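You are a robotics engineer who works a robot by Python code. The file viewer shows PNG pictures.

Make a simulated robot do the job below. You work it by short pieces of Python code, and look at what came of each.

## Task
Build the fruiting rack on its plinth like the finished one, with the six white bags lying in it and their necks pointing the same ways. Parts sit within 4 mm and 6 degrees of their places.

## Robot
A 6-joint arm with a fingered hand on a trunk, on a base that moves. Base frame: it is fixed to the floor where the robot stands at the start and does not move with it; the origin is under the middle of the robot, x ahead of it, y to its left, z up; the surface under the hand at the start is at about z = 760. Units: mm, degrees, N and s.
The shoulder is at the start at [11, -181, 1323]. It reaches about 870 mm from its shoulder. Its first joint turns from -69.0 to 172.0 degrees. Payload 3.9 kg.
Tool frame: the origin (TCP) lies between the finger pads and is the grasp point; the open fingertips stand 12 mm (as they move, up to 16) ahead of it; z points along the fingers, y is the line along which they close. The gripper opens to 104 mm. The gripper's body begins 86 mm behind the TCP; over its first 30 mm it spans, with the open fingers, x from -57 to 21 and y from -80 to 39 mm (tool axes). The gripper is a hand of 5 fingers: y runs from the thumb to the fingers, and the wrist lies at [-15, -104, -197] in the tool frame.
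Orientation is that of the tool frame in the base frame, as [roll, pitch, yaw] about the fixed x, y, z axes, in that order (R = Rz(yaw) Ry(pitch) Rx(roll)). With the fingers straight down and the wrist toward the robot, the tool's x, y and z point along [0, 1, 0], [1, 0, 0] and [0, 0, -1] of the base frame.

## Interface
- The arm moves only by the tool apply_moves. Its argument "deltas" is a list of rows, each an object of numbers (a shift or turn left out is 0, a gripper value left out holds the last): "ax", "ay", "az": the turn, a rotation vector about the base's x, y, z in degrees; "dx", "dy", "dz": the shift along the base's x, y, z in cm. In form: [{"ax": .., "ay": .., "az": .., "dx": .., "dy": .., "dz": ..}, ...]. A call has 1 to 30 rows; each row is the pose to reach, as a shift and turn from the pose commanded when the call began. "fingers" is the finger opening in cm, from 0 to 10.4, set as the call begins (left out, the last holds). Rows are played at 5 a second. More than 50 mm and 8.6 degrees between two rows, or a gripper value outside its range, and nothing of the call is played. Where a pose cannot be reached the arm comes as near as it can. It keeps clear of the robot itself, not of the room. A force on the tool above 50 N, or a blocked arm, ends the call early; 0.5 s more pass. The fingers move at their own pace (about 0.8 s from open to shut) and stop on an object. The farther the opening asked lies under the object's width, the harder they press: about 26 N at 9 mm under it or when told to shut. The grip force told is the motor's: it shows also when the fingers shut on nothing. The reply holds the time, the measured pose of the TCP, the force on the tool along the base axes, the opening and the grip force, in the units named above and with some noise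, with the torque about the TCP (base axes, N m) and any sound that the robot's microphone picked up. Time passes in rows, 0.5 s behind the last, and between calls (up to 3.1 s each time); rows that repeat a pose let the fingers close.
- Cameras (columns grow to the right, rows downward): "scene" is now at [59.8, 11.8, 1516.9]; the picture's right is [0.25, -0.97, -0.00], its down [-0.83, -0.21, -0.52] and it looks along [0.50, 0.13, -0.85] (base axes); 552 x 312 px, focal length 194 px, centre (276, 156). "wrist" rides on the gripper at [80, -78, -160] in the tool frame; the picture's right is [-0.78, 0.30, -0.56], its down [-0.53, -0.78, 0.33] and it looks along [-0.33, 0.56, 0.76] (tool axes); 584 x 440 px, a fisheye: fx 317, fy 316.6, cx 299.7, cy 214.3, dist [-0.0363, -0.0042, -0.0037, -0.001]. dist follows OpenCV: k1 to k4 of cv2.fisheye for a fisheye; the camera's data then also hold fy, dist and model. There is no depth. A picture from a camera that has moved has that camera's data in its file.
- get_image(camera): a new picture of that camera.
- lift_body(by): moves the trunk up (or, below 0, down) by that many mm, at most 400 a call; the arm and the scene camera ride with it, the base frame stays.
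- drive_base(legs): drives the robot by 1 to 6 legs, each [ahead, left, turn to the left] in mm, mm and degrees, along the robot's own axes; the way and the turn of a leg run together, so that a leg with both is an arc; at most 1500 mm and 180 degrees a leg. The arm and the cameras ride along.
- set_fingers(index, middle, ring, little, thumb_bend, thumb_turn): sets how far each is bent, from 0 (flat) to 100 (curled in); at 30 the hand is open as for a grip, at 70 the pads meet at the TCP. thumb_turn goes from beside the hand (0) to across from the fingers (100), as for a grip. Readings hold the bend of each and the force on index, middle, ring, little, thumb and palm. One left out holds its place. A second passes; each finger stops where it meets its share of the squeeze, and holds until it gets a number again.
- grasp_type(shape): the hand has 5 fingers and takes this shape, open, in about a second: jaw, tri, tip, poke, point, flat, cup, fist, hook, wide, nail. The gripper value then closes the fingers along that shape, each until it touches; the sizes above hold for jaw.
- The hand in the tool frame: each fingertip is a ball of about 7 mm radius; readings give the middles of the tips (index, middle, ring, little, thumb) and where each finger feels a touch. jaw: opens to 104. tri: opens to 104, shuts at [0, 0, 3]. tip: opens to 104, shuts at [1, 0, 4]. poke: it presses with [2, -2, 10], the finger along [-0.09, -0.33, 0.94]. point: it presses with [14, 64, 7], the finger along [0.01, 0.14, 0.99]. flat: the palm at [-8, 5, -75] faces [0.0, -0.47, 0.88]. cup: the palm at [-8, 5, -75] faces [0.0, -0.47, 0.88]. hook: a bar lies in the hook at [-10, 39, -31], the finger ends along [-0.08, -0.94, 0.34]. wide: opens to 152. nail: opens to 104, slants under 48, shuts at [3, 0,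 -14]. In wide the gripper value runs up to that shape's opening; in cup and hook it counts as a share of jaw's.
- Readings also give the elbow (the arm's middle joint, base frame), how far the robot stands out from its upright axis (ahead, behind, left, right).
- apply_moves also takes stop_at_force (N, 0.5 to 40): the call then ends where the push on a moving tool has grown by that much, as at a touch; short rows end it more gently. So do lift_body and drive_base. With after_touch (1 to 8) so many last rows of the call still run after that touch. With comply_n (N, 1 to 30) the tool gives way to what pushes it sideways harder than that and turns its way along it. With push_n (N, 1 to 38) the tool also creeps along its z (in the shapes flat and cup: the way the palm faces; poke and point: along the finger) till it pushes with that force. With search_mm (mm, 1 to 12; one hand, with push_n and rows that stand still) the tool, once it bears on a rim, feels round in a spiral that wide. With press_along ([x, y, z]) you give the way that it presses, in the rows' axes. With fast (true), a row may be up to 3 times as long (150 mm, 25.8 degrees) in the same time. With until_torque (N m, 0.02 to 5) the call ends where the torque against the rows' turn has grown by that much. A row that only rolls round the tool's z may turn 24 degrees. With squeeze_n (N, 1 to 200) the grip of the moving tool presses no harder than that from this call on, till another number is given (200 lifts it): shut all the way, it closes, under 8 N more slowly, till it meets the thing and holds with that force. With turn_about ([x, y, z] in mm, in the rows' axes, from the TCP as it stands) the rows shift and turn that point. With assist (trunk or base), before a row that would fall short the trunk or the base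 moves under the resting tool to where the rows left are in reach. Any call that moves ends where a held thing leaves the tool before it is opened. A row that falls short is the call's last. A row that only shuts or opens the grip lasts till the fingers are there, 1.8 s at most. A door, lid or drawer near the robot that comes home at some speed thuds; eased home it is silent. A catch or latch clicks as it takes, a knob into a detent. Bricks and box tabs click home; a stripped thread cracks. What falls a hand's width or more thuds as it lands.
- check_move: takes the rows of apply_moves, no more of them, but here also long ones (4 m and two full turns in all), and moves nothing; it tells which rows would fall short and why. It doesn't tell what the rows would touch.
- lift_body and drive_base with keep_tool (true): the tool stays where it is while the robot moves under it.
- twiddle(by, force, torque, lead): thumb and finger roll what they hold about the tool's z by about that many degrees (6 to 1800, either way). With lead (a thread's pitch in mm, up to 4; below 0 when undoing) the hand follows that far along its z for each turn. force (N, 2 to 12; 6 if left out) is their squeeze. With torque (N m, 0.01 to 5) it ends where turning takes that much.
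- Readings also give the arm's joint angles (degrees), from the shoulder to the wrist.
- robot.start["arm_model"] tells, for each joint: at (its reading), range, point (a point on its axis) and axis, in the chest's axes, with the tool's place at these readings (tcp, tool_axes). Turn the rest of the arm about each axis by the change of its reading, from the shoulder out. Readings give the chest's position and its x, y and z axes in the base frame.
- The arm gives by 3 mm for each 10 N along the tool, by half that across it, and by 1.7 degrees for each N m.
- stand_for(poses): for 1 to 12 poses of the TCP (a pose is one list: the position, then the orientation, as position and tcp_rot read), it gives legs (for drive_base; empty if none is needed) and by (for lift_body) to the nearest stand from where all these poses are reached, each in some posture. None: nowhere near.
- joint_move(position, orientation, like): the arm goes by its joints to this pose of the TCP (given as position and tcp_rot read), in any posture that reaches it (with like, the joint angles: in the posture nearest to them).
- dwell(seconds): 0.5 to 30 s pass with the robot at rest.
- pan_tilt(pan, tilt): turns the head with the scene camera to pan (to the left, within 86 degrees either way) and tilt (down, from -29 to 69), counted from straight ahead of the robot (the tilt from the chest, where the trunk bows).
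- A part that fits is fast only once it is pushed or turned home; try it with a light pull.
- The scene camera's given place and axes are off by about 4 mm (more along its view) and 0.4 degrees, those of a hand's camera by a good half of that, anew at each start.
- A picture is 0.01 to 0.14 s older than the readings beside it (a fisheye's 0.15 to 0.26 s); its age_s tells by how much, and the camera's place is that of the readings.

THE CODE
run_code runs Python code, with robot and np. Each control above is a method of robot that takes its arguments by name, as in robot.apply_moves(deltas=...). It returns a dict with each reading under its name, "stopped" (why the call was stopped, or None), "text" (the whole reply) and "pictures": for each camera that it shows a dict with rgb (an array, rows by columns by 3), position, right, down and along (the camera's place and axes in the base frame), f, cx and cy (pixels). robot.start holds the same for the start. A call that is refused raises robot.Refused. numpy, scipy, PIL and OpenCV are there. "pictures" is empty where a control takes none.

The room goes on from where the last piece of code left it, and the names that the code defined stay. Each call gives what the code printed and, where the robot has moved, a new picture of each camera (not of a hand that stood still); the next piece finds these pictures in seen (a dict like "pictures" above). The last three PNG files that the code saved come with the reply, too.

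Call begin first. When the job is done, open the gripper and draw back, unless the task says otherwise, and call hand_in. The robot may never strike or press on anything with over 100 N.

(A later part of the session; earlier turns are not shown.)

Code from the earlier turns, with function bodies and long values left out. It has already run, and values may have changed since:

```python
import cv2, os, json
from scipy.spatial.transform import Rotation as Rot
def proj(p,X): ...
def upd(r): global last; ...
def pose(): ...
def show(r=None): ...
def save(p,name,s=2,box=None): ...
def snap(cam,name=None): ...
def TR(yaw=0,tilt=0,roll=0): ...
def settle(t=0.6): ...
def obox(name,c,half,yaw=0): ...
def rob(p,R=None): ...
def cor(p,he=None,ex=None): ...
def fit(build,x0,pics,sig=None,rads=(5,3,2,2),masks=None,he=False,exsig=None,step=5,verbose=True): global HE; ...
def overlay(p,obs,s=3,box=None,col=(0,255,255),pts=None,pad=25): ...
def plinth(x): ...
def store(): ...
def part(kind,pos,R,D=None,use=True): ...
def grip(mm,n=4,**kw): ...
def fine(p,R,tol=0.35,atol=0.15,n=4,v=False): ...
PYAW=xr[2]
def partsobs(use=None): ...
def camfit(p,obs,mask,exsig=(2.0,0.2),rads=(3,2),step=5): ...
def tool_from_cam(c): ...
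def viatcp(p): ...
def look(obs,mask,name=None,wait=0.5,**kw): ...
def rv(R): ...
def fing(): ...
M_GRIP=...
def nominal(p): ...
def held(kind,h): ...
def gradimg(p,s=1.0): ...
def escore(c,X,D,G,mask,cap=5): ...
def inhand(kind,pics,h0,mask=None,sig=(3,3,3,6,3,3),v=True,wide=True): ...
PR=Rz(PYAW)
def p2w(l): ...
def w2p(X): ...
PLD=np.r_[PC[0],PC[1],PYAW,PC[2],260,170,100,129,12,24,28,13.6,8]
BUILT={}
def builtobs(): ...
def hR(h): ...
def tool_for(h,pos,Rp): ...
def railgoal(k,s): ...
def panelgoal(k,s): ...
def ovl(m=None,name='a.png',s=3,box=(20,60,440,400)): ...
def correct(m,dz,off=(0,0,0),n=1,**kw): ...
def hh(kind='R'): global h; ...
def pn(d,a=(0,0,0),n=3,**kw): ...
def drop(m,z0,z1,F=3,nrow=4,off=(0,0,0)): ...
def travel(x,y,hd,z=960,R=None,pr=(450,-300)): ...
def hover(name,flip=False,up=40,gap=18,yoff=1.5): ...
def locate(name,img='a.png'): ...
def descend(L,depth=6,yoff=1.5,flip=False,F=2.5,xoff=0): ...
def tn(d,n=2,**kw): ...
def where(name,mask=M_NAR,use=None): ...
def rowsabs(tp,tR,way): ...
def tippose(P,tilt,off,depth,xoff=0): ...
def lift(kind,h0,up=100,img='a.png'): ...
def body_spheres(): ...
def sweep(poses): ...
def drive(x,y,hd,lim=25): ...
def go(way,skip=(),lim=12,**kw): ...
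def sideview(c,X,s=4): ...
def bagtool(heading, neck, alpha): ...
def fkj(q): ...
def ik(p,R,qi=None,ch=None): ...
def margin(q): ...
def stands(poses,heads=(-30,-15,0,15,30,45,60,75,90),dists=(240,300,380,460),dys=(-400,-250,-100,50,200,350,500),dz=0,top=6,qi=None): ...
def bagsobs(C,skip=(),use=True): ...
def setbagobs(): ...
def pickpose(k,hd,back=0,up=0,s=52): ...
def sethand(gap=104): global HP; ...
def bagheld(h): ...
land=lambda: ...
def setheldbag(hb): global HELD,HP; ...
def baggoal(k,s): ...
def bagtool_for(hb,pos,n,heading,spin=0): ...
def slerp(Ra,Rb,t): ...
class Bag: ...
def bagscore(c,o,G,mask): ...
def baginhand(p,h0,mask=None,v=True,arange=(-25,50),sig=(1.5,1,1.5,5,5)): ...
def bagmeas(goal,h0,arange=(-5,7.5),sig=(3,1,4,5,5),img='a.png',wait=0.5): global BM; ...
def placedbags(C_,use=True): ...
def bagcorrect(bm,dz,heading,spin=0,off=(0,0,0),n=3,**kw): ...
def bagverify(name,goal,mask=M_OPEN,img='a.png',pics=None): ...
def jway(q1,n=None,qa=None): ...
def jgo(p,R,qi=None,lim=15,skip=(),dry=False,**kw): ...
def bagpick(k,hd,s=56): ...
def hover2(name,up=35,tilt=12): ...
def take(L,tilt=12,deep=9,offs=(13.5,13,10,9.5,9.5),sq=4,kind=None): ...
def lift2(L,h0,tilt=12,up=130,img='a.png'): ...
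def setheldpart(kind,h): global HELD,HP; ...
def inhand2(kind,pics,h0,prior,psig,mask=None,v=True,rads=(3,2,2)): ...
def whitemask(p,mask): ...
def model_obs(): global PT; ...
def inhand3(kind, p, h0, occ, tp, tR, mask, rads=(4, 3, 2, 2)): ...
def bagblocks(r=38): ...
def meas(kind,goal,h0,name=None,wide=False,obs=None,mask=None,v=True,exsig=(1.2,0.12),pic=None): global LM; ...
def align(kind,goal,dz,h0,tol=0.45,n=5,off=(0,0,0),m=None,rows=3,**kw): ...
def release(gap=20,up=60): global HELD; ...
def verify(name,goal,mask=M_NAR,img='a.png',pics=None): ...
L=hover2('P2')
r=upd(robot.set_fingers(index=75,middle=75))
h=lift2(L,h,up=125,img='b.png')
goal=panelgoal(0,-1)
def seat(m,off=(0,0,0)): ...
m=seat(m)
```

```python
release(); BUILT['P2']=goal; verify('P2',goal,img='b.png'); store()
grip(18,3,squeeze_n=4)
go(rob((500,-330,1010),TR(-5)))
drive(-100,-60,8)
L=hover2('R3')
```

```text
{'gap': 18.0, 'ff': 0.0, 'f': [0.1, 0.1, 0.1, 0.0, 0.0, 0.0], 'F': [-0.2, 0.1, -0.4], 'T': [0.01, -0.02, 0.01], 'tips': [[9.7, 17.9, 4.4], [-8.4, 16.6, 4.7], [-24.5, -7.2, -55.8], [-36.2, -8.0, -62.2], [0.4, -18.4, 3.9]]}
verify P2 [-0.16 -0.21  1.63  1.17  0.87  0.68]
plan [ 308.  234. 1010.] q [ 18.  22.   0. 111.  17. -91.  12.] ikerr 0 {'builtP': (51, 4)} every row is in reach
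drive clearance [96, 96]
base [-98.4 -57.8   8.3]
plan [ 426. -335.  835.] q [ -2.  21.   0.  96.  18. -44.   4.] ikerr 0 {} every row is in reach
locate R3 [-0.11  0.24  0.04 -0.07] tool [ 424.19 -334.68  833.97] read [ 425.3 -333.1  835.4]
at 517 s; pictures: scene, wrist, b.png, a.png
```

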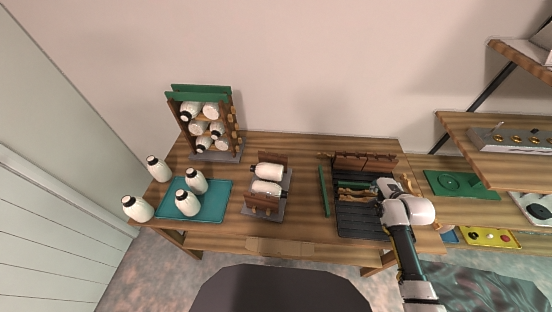

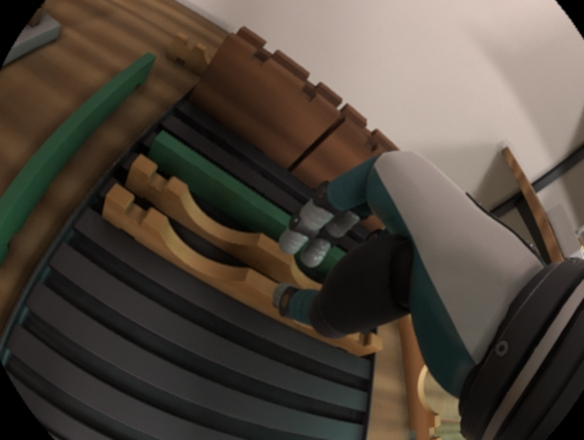

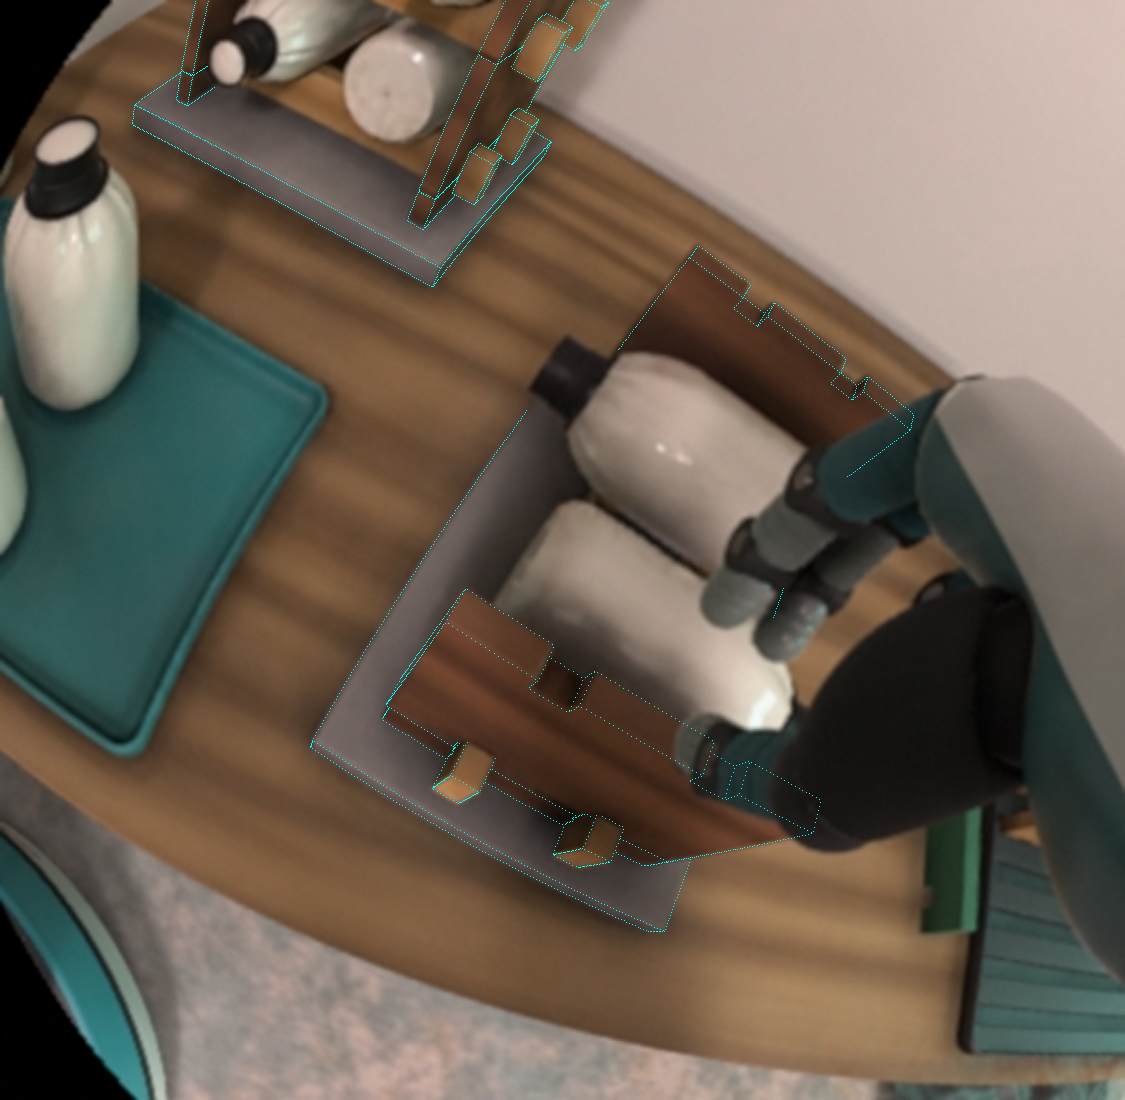

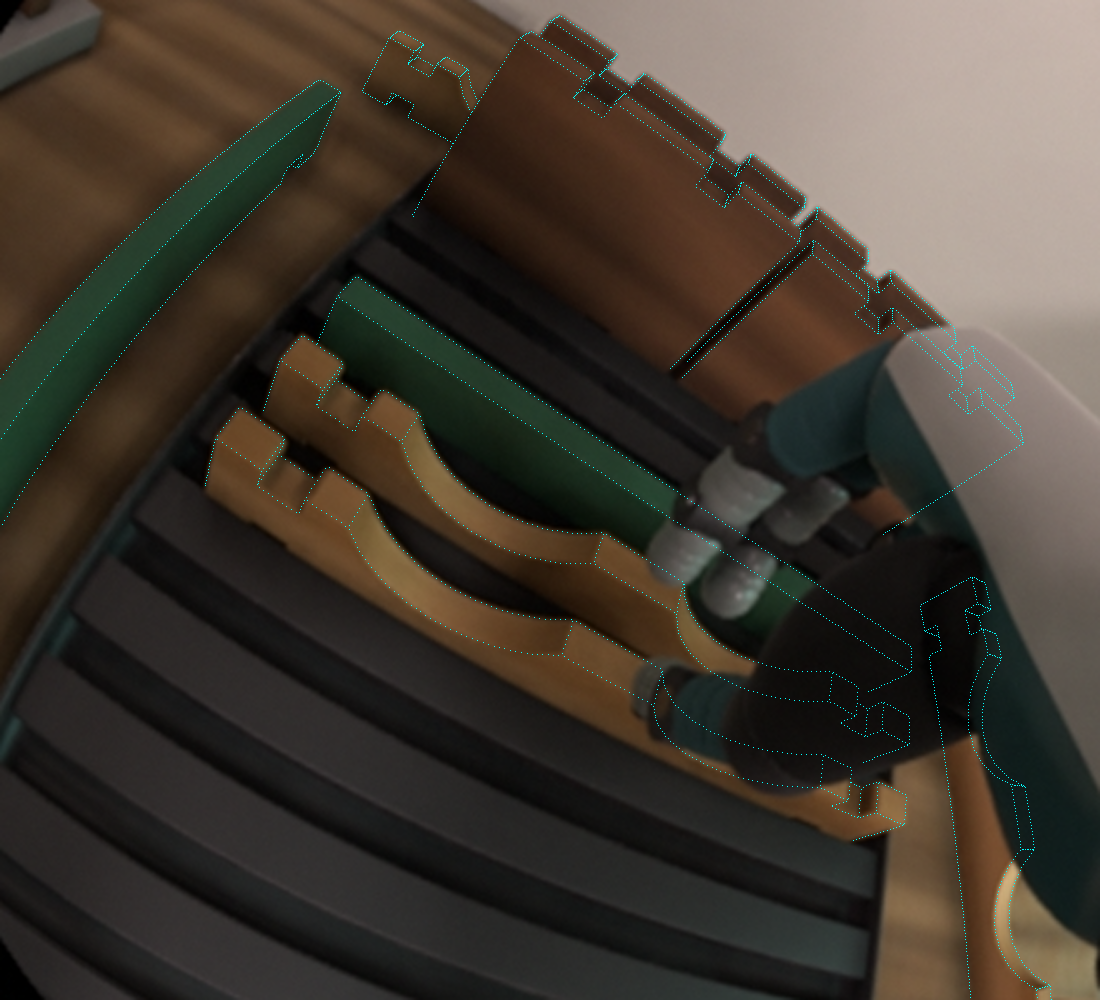

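```python
h=take(L)
r=upd(robot.set_fingers(index=75,middle=75)); print(r['bend'],fing())
h=lift2(L,h,up=130,img='b.png')
for k in (1,2,3):
    g=railgoal(k,1); g2=railgoal(k,-1); print(k); stands([tool_for(h,g[0]+[0,0,70],g[1]),tool_for(h,g[0],g[1]),tool_for(h,g2[0],g2[1])],heads=(20,30,45,60,75),dists=(240,300,380),dys=(-200,-100,0,100,200),top=4)
```

```text
take: free [421.5, -335.3, 791.9] [ 421.   -335.04  790.64] [-0.6, -0.1, 2.2] [0.1, 2.3, 0.0, 0.0, 0.0, 0.1] [None, [-7.0, 32.7, 2.4], None, None, None]
free [424.4, -334.5, 791.7] [-1.5, 0.1, 1.9] [3.5, 1.7, 0.1, 0.0, 5.6, 0.0] [[9.7, 6.4, 4.1], [-8.4, 6.4, 3.8], None, None, [0.1, -6.2, 3.6]]
{'gap': 3.6, 'ff': 3.9, 'f': [3.4, 1.6, 0.1, 0.1, 5.6, 0.0], 'F': [-0.3, -0.2, 1.2], 'T': [0.03, 0.04, -0.01], 'tips': [[9.3, 10.2, 4.9], [-8.3, 11.4, 3.9], [-24.2, -5.9, -61.8], [-36.8, -6.6, -68.4], [-0.1, -12.0, 4.2]]} [[9.1, 6.1, 4.7], [-8.0, 5.8, 3.6], None, None, [-0.3, -6.8, 4.6]]
inhand 879 [ 0.86  1.23 -7.23 -1.67 -0.17  0.08]
inhand 869 [ 0.72  1.03 -7.4  -1.86 -0.01  0.03]
inhand 865 [ 0.74  1.11 -7.35 -1.79 -0.03  0.02]
[63.0, 66.0, 100.0, 100.0, 67.0, 100.0] {'gap': 10.9, 'ff': 3.2, 'f': [0.7, 2.4, 0.0, 0.1, 3.1, 0.0], 'F': [-0.3, 0.7, 0.2], 'T': [0.01, 0.03, -0.01], 'tips': [[8.6, 12.2, 5.0], [-9.3, 12.5, 4.0], [-25.4, -5.3, -63.1], [-36.8, -6.6, -68.4], [0.0, -10.8, 2.4]]}
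lift None [-0.1, -0.1, -0.5]
inhand 1032 [ 0.61  2.71 -7.48  6.67 -1.95  3.69]
inhand 1032 [ 0.63  2.72 -7.46  6.68 -1.97  3.7 ]
inhand 1032 [ 0.6   2.69 -7.52  6.65 -1.94  3.68]
{'gap': 11.0, 'ff': 3.2, 'f': [1.2, 1.7, 0.0, 0.0, 2.8, 0.0], 'F': [0.2, 0.3, -0.6], 'T': [-0.01, 0.0, -0.03], 'tips': [[8.4, 12.8, 5.6], [-9.3, 12.5, 4.0], [-25.4, -5.3, -63.1], [-36.8, -6.6, -68.4], [0.0, -10.8, 2.4]]}
1
  45 (-193, 96, 45) [[2, 63, 99, 95, -65, -46], [3, 52, 92, 88, -67, -53], [-6, 64, 91, 103, -59, -61]]
  43 (-140, 296, 30) [[-7, 76, 96, 117, -66, -69], [-2, 61, 89, 103, -72, -72], [-6, 67, 82, 113, -72, -82]]
  40 (-166, -104, 60) [[7, 52, 104, 73, -65, -24], [6, 43, 96, 68, -63, -33], [-7, 57, 101, 81, -51, -33]]
  37 (-126, 196, 30) [[5, 55, 107, 92, -76, -49], [4, 46, 99, 85, -78, -58], [-2, 57, 96, 96, -72, -65]]
2
  34 (-166, -104, 60) [[12, 62, 110, 81, -68, -15], [7, 55, 106, 75, -66, -21], [-24, 95, 110, 110, -25, -30]]
  32 (-79, 296, 20) [[8, 72, 112, 112, -78, -52], [4, 63, 109, 103, -79, -57], [-3, 75, 102, 116, -73, -68]]
  32 (-126, 196, 30) [[10, 68, 112, 103, -76, -41], [6, 59, 109, 95, -76, -47], [-5, 76, 105, 113, -63, -59]]
  27 (-180, -4, 45) [[25, 45, 105, 77, -88, -28], [19, 41, 101, 73, -83, -35], [9, 56, 104, 86, -72, -37]]
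3
  21 (-79, 296, 20) [[22, 75, 112, 119, -86, -43], [11, 75, 112, 115, -79, -50], [-9, 101, 103, 143, -64, -76]]
  17 (-180, -4, 45) [[38, 46, 106, 81, -98, -20], [28, 46, 106, 78, -91, -26], [17, 65, 108, 94, -76, -29]]
  14 (-66, 196, 20) [[33, 48, 121, 100, -101, -23], [22, 46, 121, 93, -96, -31], [14, 66, 119, 106, -83, -40]]
  14 (-52, 96, 30) [[29, 47, 130, 92, -97, -10], [18, 45, 130, 84, -92, -18], [2, 81, 130, 105, -59, -28]]
at 528 s; pictures: scene, wrist, a.png, b.png
```

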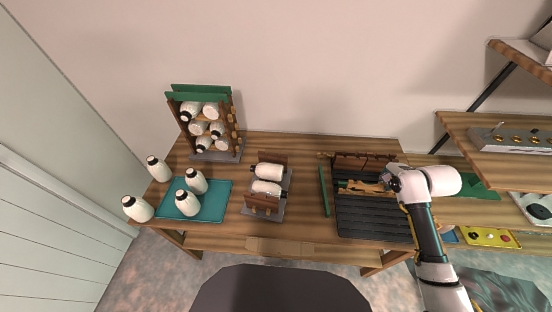

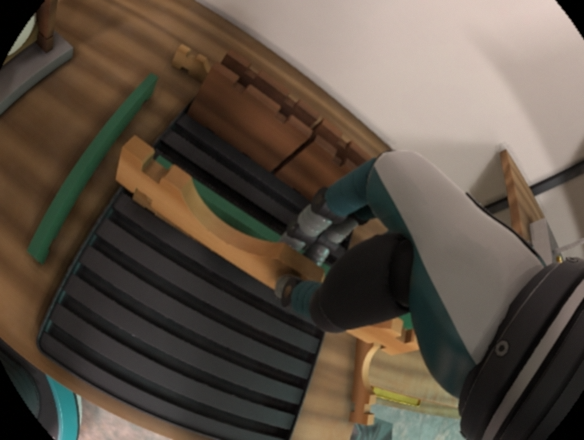

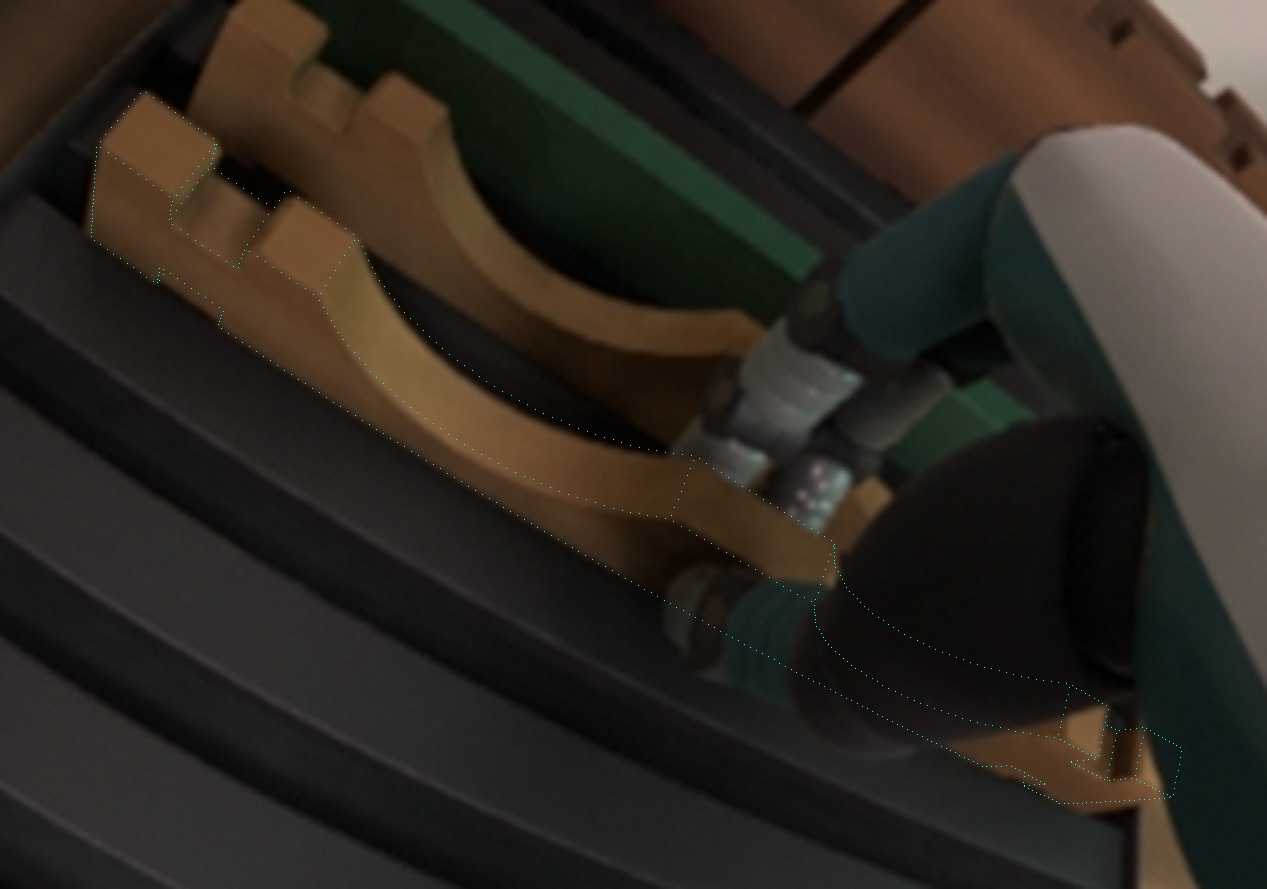

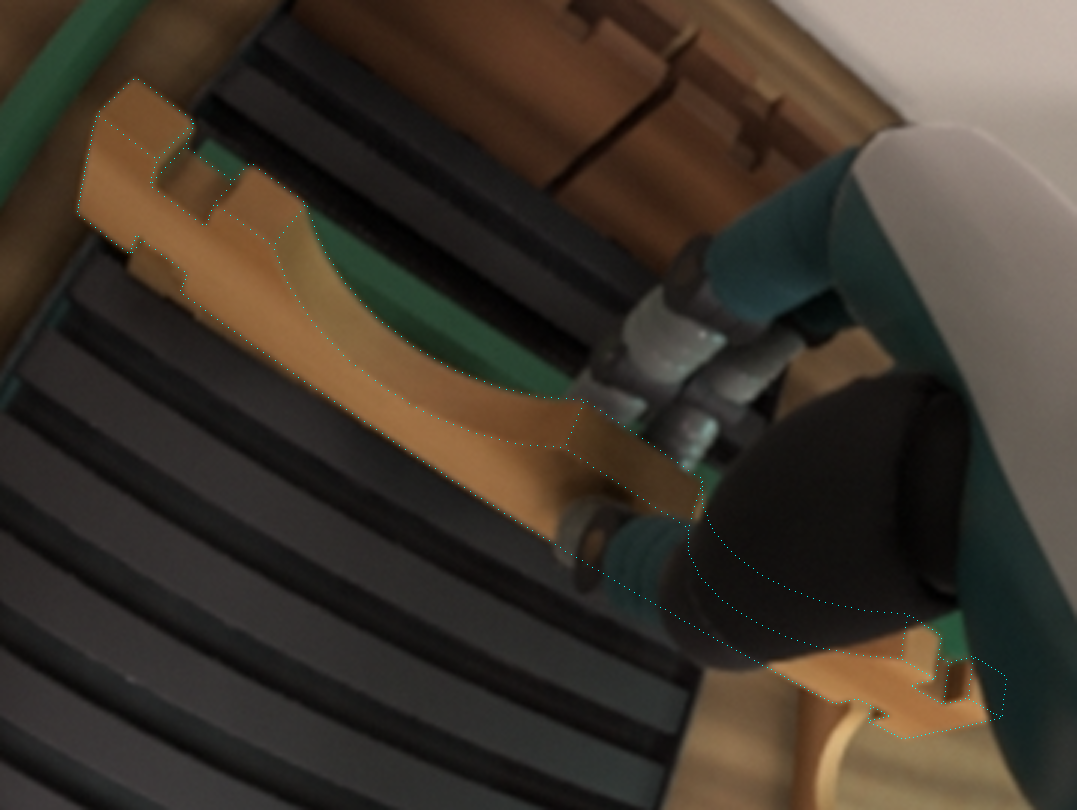

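```python
HPR=np.r_[h[:3],5,0,0]; PSIG=[2,1.0,1.0,5,3,3]
go(rob((470,-300,1000),TR(10)))
drive(-160,30,42)
goal=railgoal(1,1)
go(tool_for(h,goal[0]+[0,-60,85],goal[1]),lim=10); settle(); pa=snap('wrist')
go(tool_for(h,goal[0]+[0,0,65],goal[1]),lim=10); settle(); pb_=snap('wrist')
NOM={'P1':panelgoal(0,1),'P2':panelgoal(0,-1),'R1':railgoal(0,1),'R2':railgoal(0,-1)}
def refit(nms,pics,masks,heldpart=None,img='a.png',sig=(1,1,1,0.7,1.5,0.7)):
    others=plinth(PLD)+[part(n,v[0],v[1]) for n,v in BUILT.items() if n[0]!='B' and n not in nms]+bagblocks(39)+model_obs()
    ms=[]
    for p,mk in zip(pics,masks):
        mk=mk.copy()
        if heldpart:
            c=cor(nominal(p)); o=held(*heldpart); uv=proj(c,np.vstack([o.E[:,0],o.E[:,1]])); 
            for e in o.E: 
                a,b_=proj(c,e[:2]).round().astype(int); cv2.line(mk,(int(a[0]),int(a[1])),(int(b_[0]),int(b_[1])),1,9)
            for u in np.arange(-122,122,10):
                q=proj(c,o.pos+np.array([[u+du,v,w] for du in (0,10) for v in (-6,6) for w in (0,-34)])@o.R.T); cv2.fillConvexPoly(mk,cv2.convexHull(q.astype(np.int32)),1)
        ms.append(mk)
    ps=lambda x,i,n:(NOM[n][0]+PR@x[6*i:6*i+3],Rot.from_rotvec(np.radians(PR@x[6*i+3:6*i+6])).as_matrix()@NOM[n][1])
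    b=lambda x:[part(n,*ps(x,i,n)) for i,n in enumerate(nms)]+others
    x,cs=fit(b,np.zeros(6*len(nms)),[viatcp(p) for p in pics],sig=list(sig)*len(nms),exsig=(1.2,0.12),masks=ms,rads=(4,3,2),step=5,verbose=False)
    for i,n in enumerate(nms): print('refit',n,x[6*i:6*i+6]); BUILT[n]=ps(x,i,n)
    if img: save(overlay(cs[0],b(x),2.5,(0,0,450,440)),img,1)
    return x
x=refit(['P1','P2'],[pa,pb_],[M_GRIP]*2,('R',h))
```

```text
plan [ 410. -287. 1000.] q [ 12.  24.   0. 117.  27. -90.   2.] ikerr 0 {} every row is in reach
drive clearance [65, 65]
base [-158.2   29.3   41.9]
plan [390.  54. 997.] q [  4.  58.   0. 107.  89. -69. -39.] ikerr 0 {} every row is in reach
plan [390. 114. 977.] q [ 14.  39.   0. 103.  72. -82. -38.] ikerr 0 {'builtP': (47, 22)} every row is in reach
refit P1 [ 0.22  0.61  0.22 -0.11 -0.56  0.2 ]
refit P2 [ 0.36 -0.31 -1.32 -0.31 -0.43 -0.06]
at 537 s; pictures: scene, wrist, a.png
```

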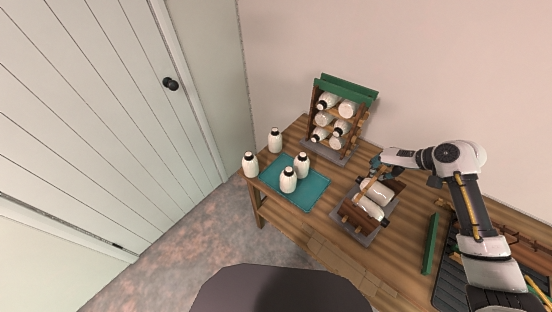

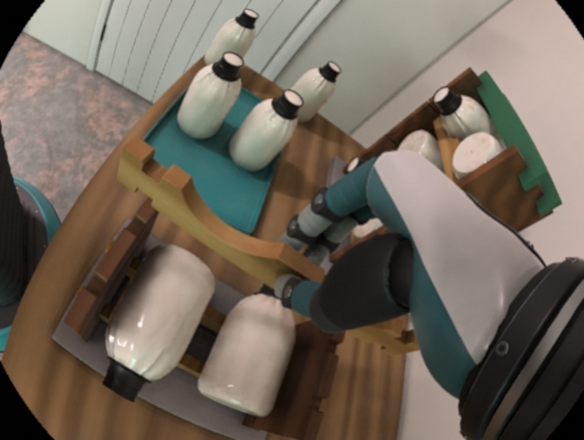

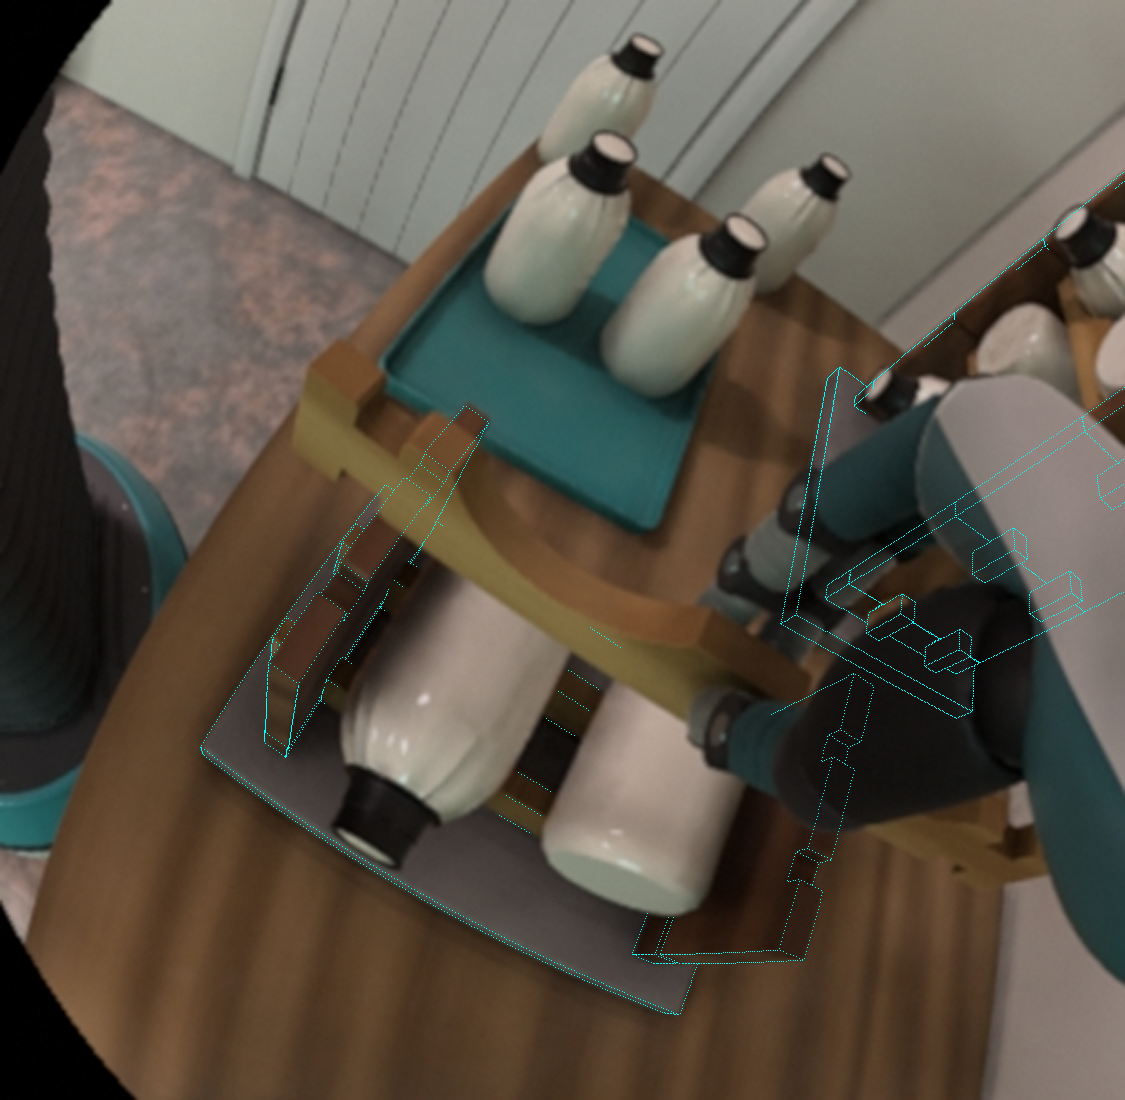

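```python
BUILT['P1']=(NOM['P1'][0]+PR@[0.2,0.5,0],NOM['P1'][1]); BUILT['P2']=(NOM['P2'][0]+PR@[0.3,-0.1,-0.3],NOM['P2'][1])
OFF=(0.25,0.2,0)
m=meas('R',goal,h,wide=True); correct(m,22,OFF,n=4,stop_at_force=3); m=align('R',goal,21,m['h'],tol=1.0,n=3,off=OFF); ovl(name='b.png')
if np.abs(m['E'][:,:2]-OFF[:2]).max()<1.6: m=seat(m,OFF); ovl()
```

```text
h [ 0.59  2.39 -7.34  5.62 -2.2   4.  ] | err ends [ 1.19  2.08 62.27] [ 1.18  0.44 63.41] rot [ 0.92 -0.33 -0.47] F [-0.2, 0.4, -0.8] cam shift [ 0.3  -0.35 -1.16]
h [ 0.58  2.32 -7.45  5.56 -2.06  3.95] | err ends [-0.58 -0.62 22.41] [-0.59 -1.86 21.6 ] rot [-0.03  0.23 -0.36] F [0.4, 0.3, 0.0] cam shift [-0.62  0.17 -0.87]
h [ 0.59  2.29 -7.47  5.64 -2.05  3.98] | err ends [-0.07 -0.02 21.32] [-0.07  0.38 22.24] rot [-0.01 -0.26  0.11] F [-1.0, 0.3, -0.4] cam shift [-0.19 -2.08 -0.92]
drop: free []
h [ 0.54  2.31 -7.41  5.38 -1.99  3.8 ] | err ends [ 0.78  0.07 10.44] [ 0.78  0.92 10.15] rot [0.07 0.08 0.24] F [0.1, 0.9, -0.4] cam shift [ 0.04 -0.73 -0.23]
drop: stopped in row 6: the force on the tool  []
h [ 0.66  2.25 -8.19  4.48 -2.17  4.02] | err ends [0.02 0.57 0.03] [0.02 0.55 0.48] rot [ 0.98 -0.13 -0.  ] F [-0.8, 0.0, 0.2] cam shift [ 0.17 -0.81 -0.65]
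{'gap': 10.9, 'ff': 3.1, 'f': [1.3, 2.0, 0.0, 0.0, 3.5, 0.0], 'F': [-0.8, 0.0, 0.2], 'T': [0.0, 0.01, 0.01], 'tips': [[8.4, 12.8, 5.6], [-9.3, 12.5, 4.0], [-25.4, -5.3, -63.1], [-36.8, -6.6, -68.4], [0.0, -10.8, 2.4]]}
at 546 s; pictures: scene, wrist, b.png, a.png
```

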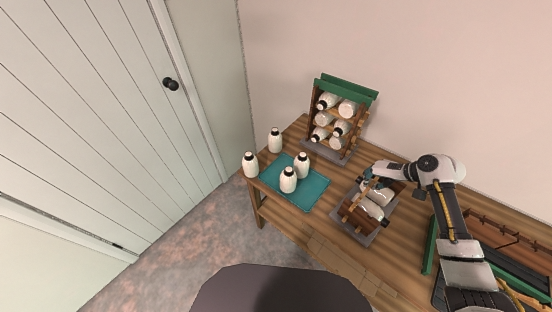

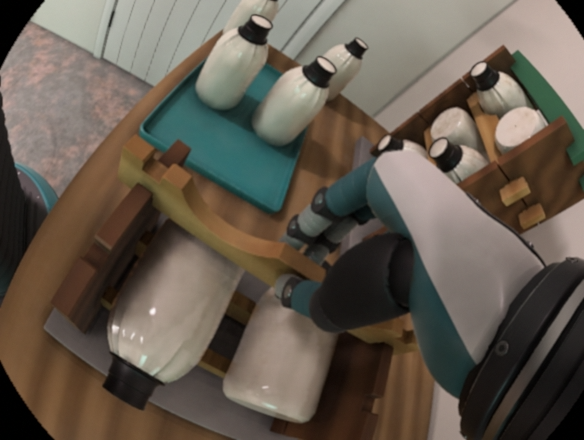

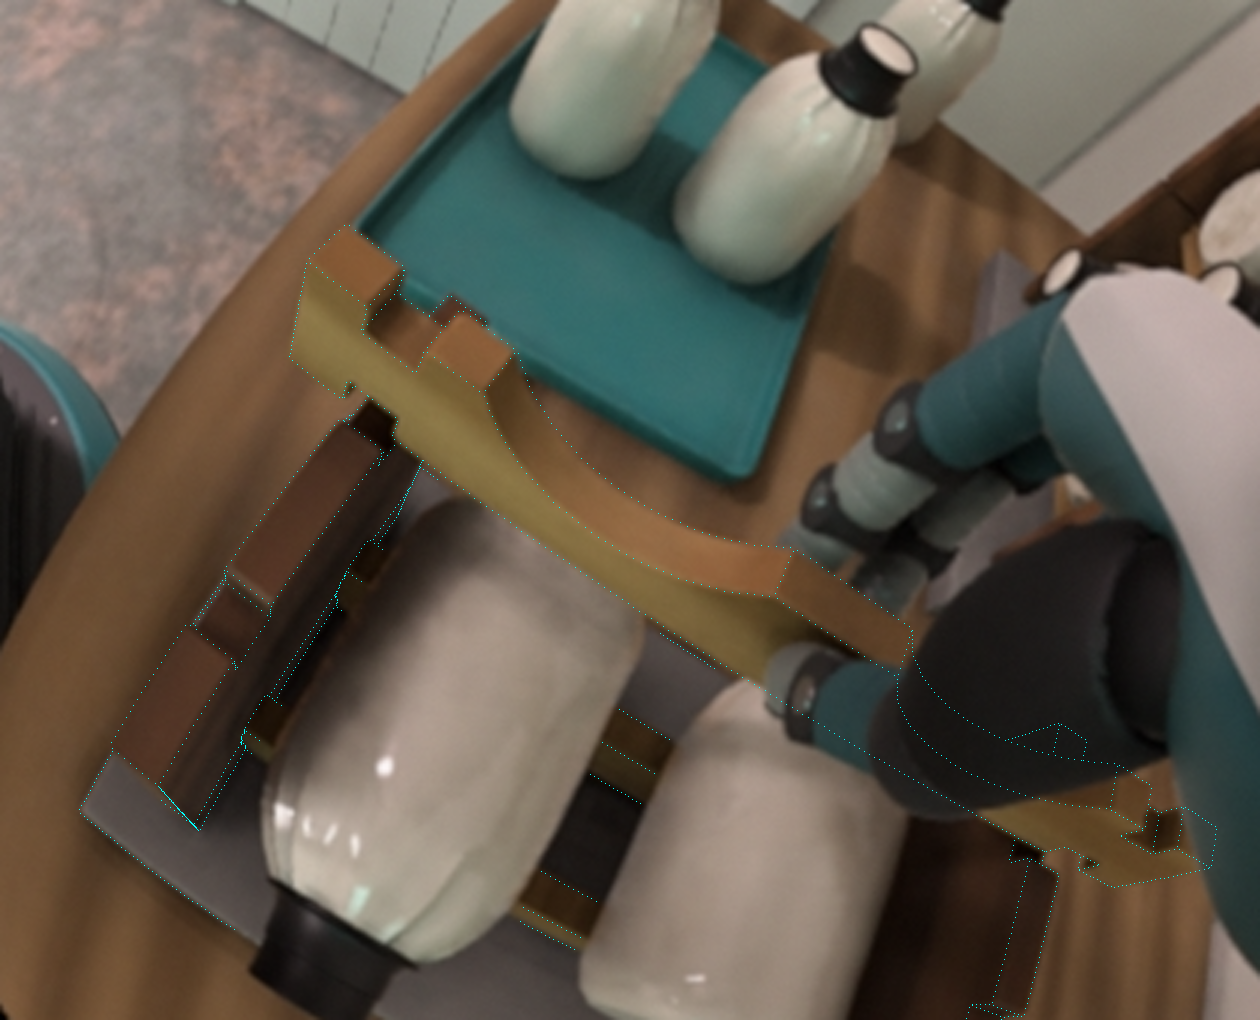

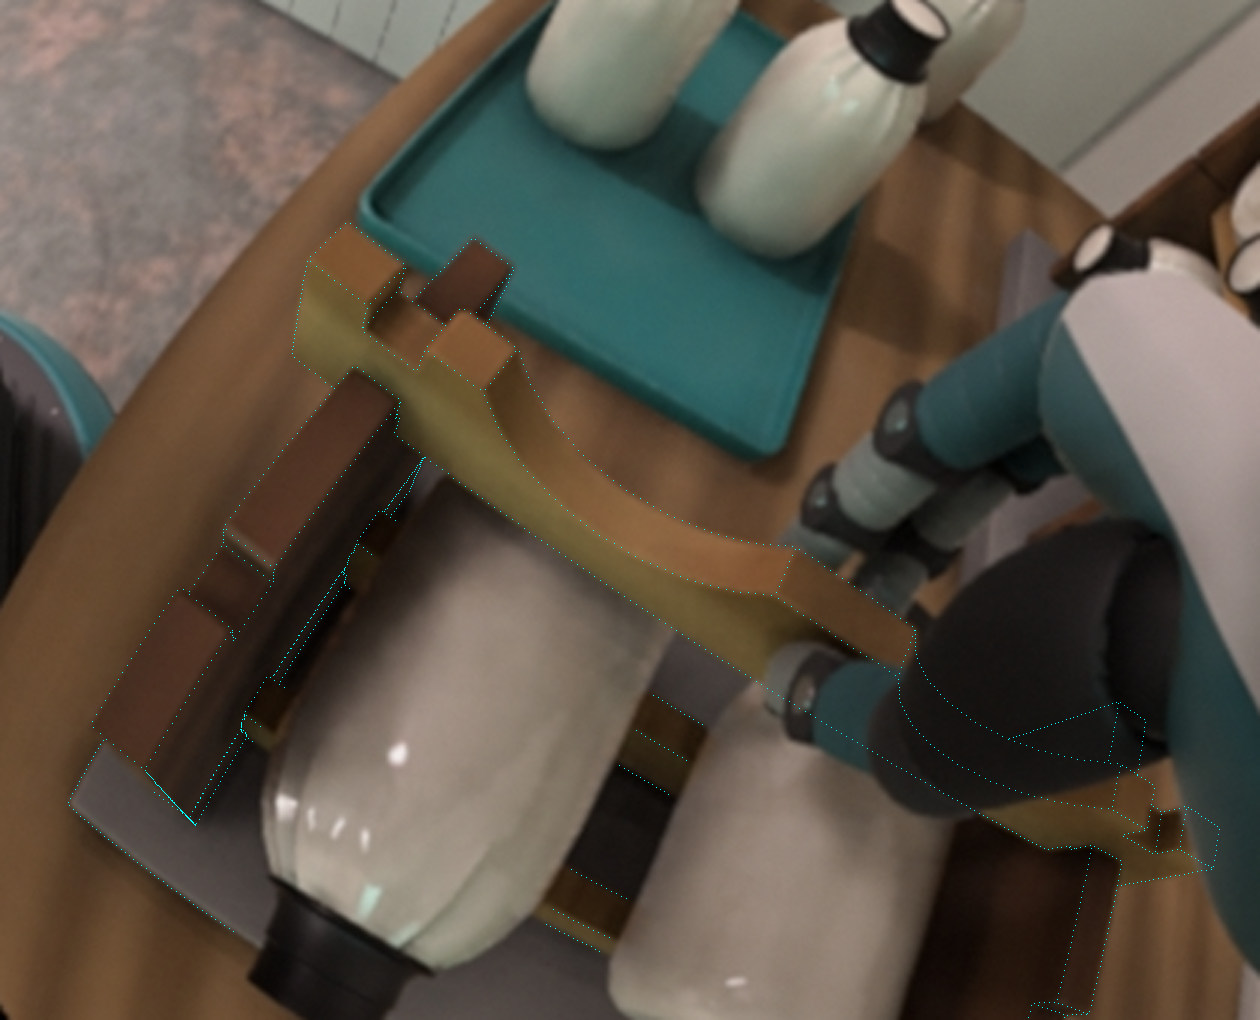

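```python
release(); BUILT['R3']=goal; NOM['R3']=goal; verify('R3',goal,img='c.png'); obox('builtR',p2w([0,0,121]),(122,34,17),PYAW); store()
grip(18,3,squeeze_n=4)
go([(pose()[0]+[0,0,40],None),rob((480,-320,1020),TR(5))])
drive(-100,-60,8)
L=hover2('R4'); h=take(L)
r=upd(robot.set_fingers(index=75,middle=75)); print(r['bend'],fing())
h=lift2(L,h,up=130,img='b.png')
```

```text
{'gap': 19.9, 'ff': 0.0, 'f': [0.0, 0.0, 0.0, 0.1, 0.0, 0.0], 'F': [0.3, 0.5, -0.1], 'T': [0.0, 0.02, 0.04], 'tips': [[8.4, 17.5, 3.6], [-9.0, 17.2, 4.3], [-25.5, -7.5, -55.2], [-35.9, -8.6, -62.2], [-0.1, -17.4, 2.5]]}
verify R3 [0.08 0.1  0.25 0.86 0.13 0.03]
plan [ 413.  111. 1020.] q [ 15.  27.   0. 116.  28. -91.   7.] ikerr 0 {} every row is in reach
drive clearance [88, 88]
base [-100.7  -60.5    7.6]
plan [ 458. -330.  835.] q [  6.  18.   0.  88.  18. -45.  -0.] ikerr 0 {} every row is in reach
locate R4 [-0.19  0.03  0.11 -0.04] tool [ 457.23 -332.6   833.41] read [ 457.4 -332.3  835.1]
take: free [453.8, -329.3, 792.6] [ 453.18 -330.89  790.74] [-0.1, -0.4, 2.1] [0.1, 1.8, 0.0, 0.1, 0.0, 0.0] [None, [-8.3, 35.1, 0.9], None, None, None]
free [456.8, -328.1, 791.8] [0.0, -0.4, -0.3] [2.0, 2.3, 0.0, 0.0, 4.1, 0.0] [[8.1, 5.6, 3.7], [-9.0, 5.4, 3.1], None, None, [0.5, -6.1, 2.8]]
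{'gap': 8.0, 'ff': 3.7, 'f': [2.0, 2.2, 0.1, 0.0, 4.5, 0.0], 'F': [-1.1, -0.6, 0.1], 'T': [0.0, 0.03, -0.02], 'tips': [[8.8, 10.4, 4.1], [-7.4, 11.0, 4.1], [-25.1, -5.7, -62.8], [-36.7, -7.3, -67.3], [0.3, -12.3, 3.3]]} [[8.6, 5.9, 2.8], [-8.5, 5.5, 3.6], None, None, [0.3, -5.6, 4.7]]
inhand 921 [-0.27  0.98 -7.62 -2.13 -0.79 -0.03]
inhand 916 [-0.32  0.93 -7.69 -2.18 -0.72 -0.07]
inhand 914 [-0.22  1.06 -7.52 -2.06 -0.87  0.  ]
[65.0, 65.0, 100.0, 100.0, 66.0, 100.0] {'gap': 10.1, 'ff': 3.0, 'f': [1.7, 1.5, 0.0, 0.1, 3.1, 0.1], 'F': [-0.5, -0.2, 0.3], 'T': [0.0, 0.02, 0.02], 'tips': [[8.5, 12.0, 4.8], [-9.3, 13.8, 3.8], [-25.1, -5.0, -61.8], [-36.7, -7.3, -67.3], [-0.6, -10.9, 2.6]]}
lift None [0.5, -0.4, -0.6]
inhand 1013 [-0.75  3.29 -7.73  8.71 -1.93  0.58]
inhand 1013 [-0.76  3.28 -7.76  8.7  -1.91  0.57]
inhand 1013 [-0.77  3.28 -7.76  8.69 -1.91  0.57]
{'gap': 10.1, 'ff': 2.7, 'f': [1.8, 1.3, 0.1, 0.0, 3.1, 0.1], 'F': [0.9, -0.5, -0.2], 'T': [-0.03, -0.01, 0.0], 'tips': [[8.5, 12.0, 4.8], [-9.3, 13.8, 3.8], [-25.1, -5.0, -61.8], [-36.7, -7.3, -67.3], [0.1, -12.0, 1.8]]}
at 571 s; pictures: scene, wrist, c.png, a.png, b.png
```

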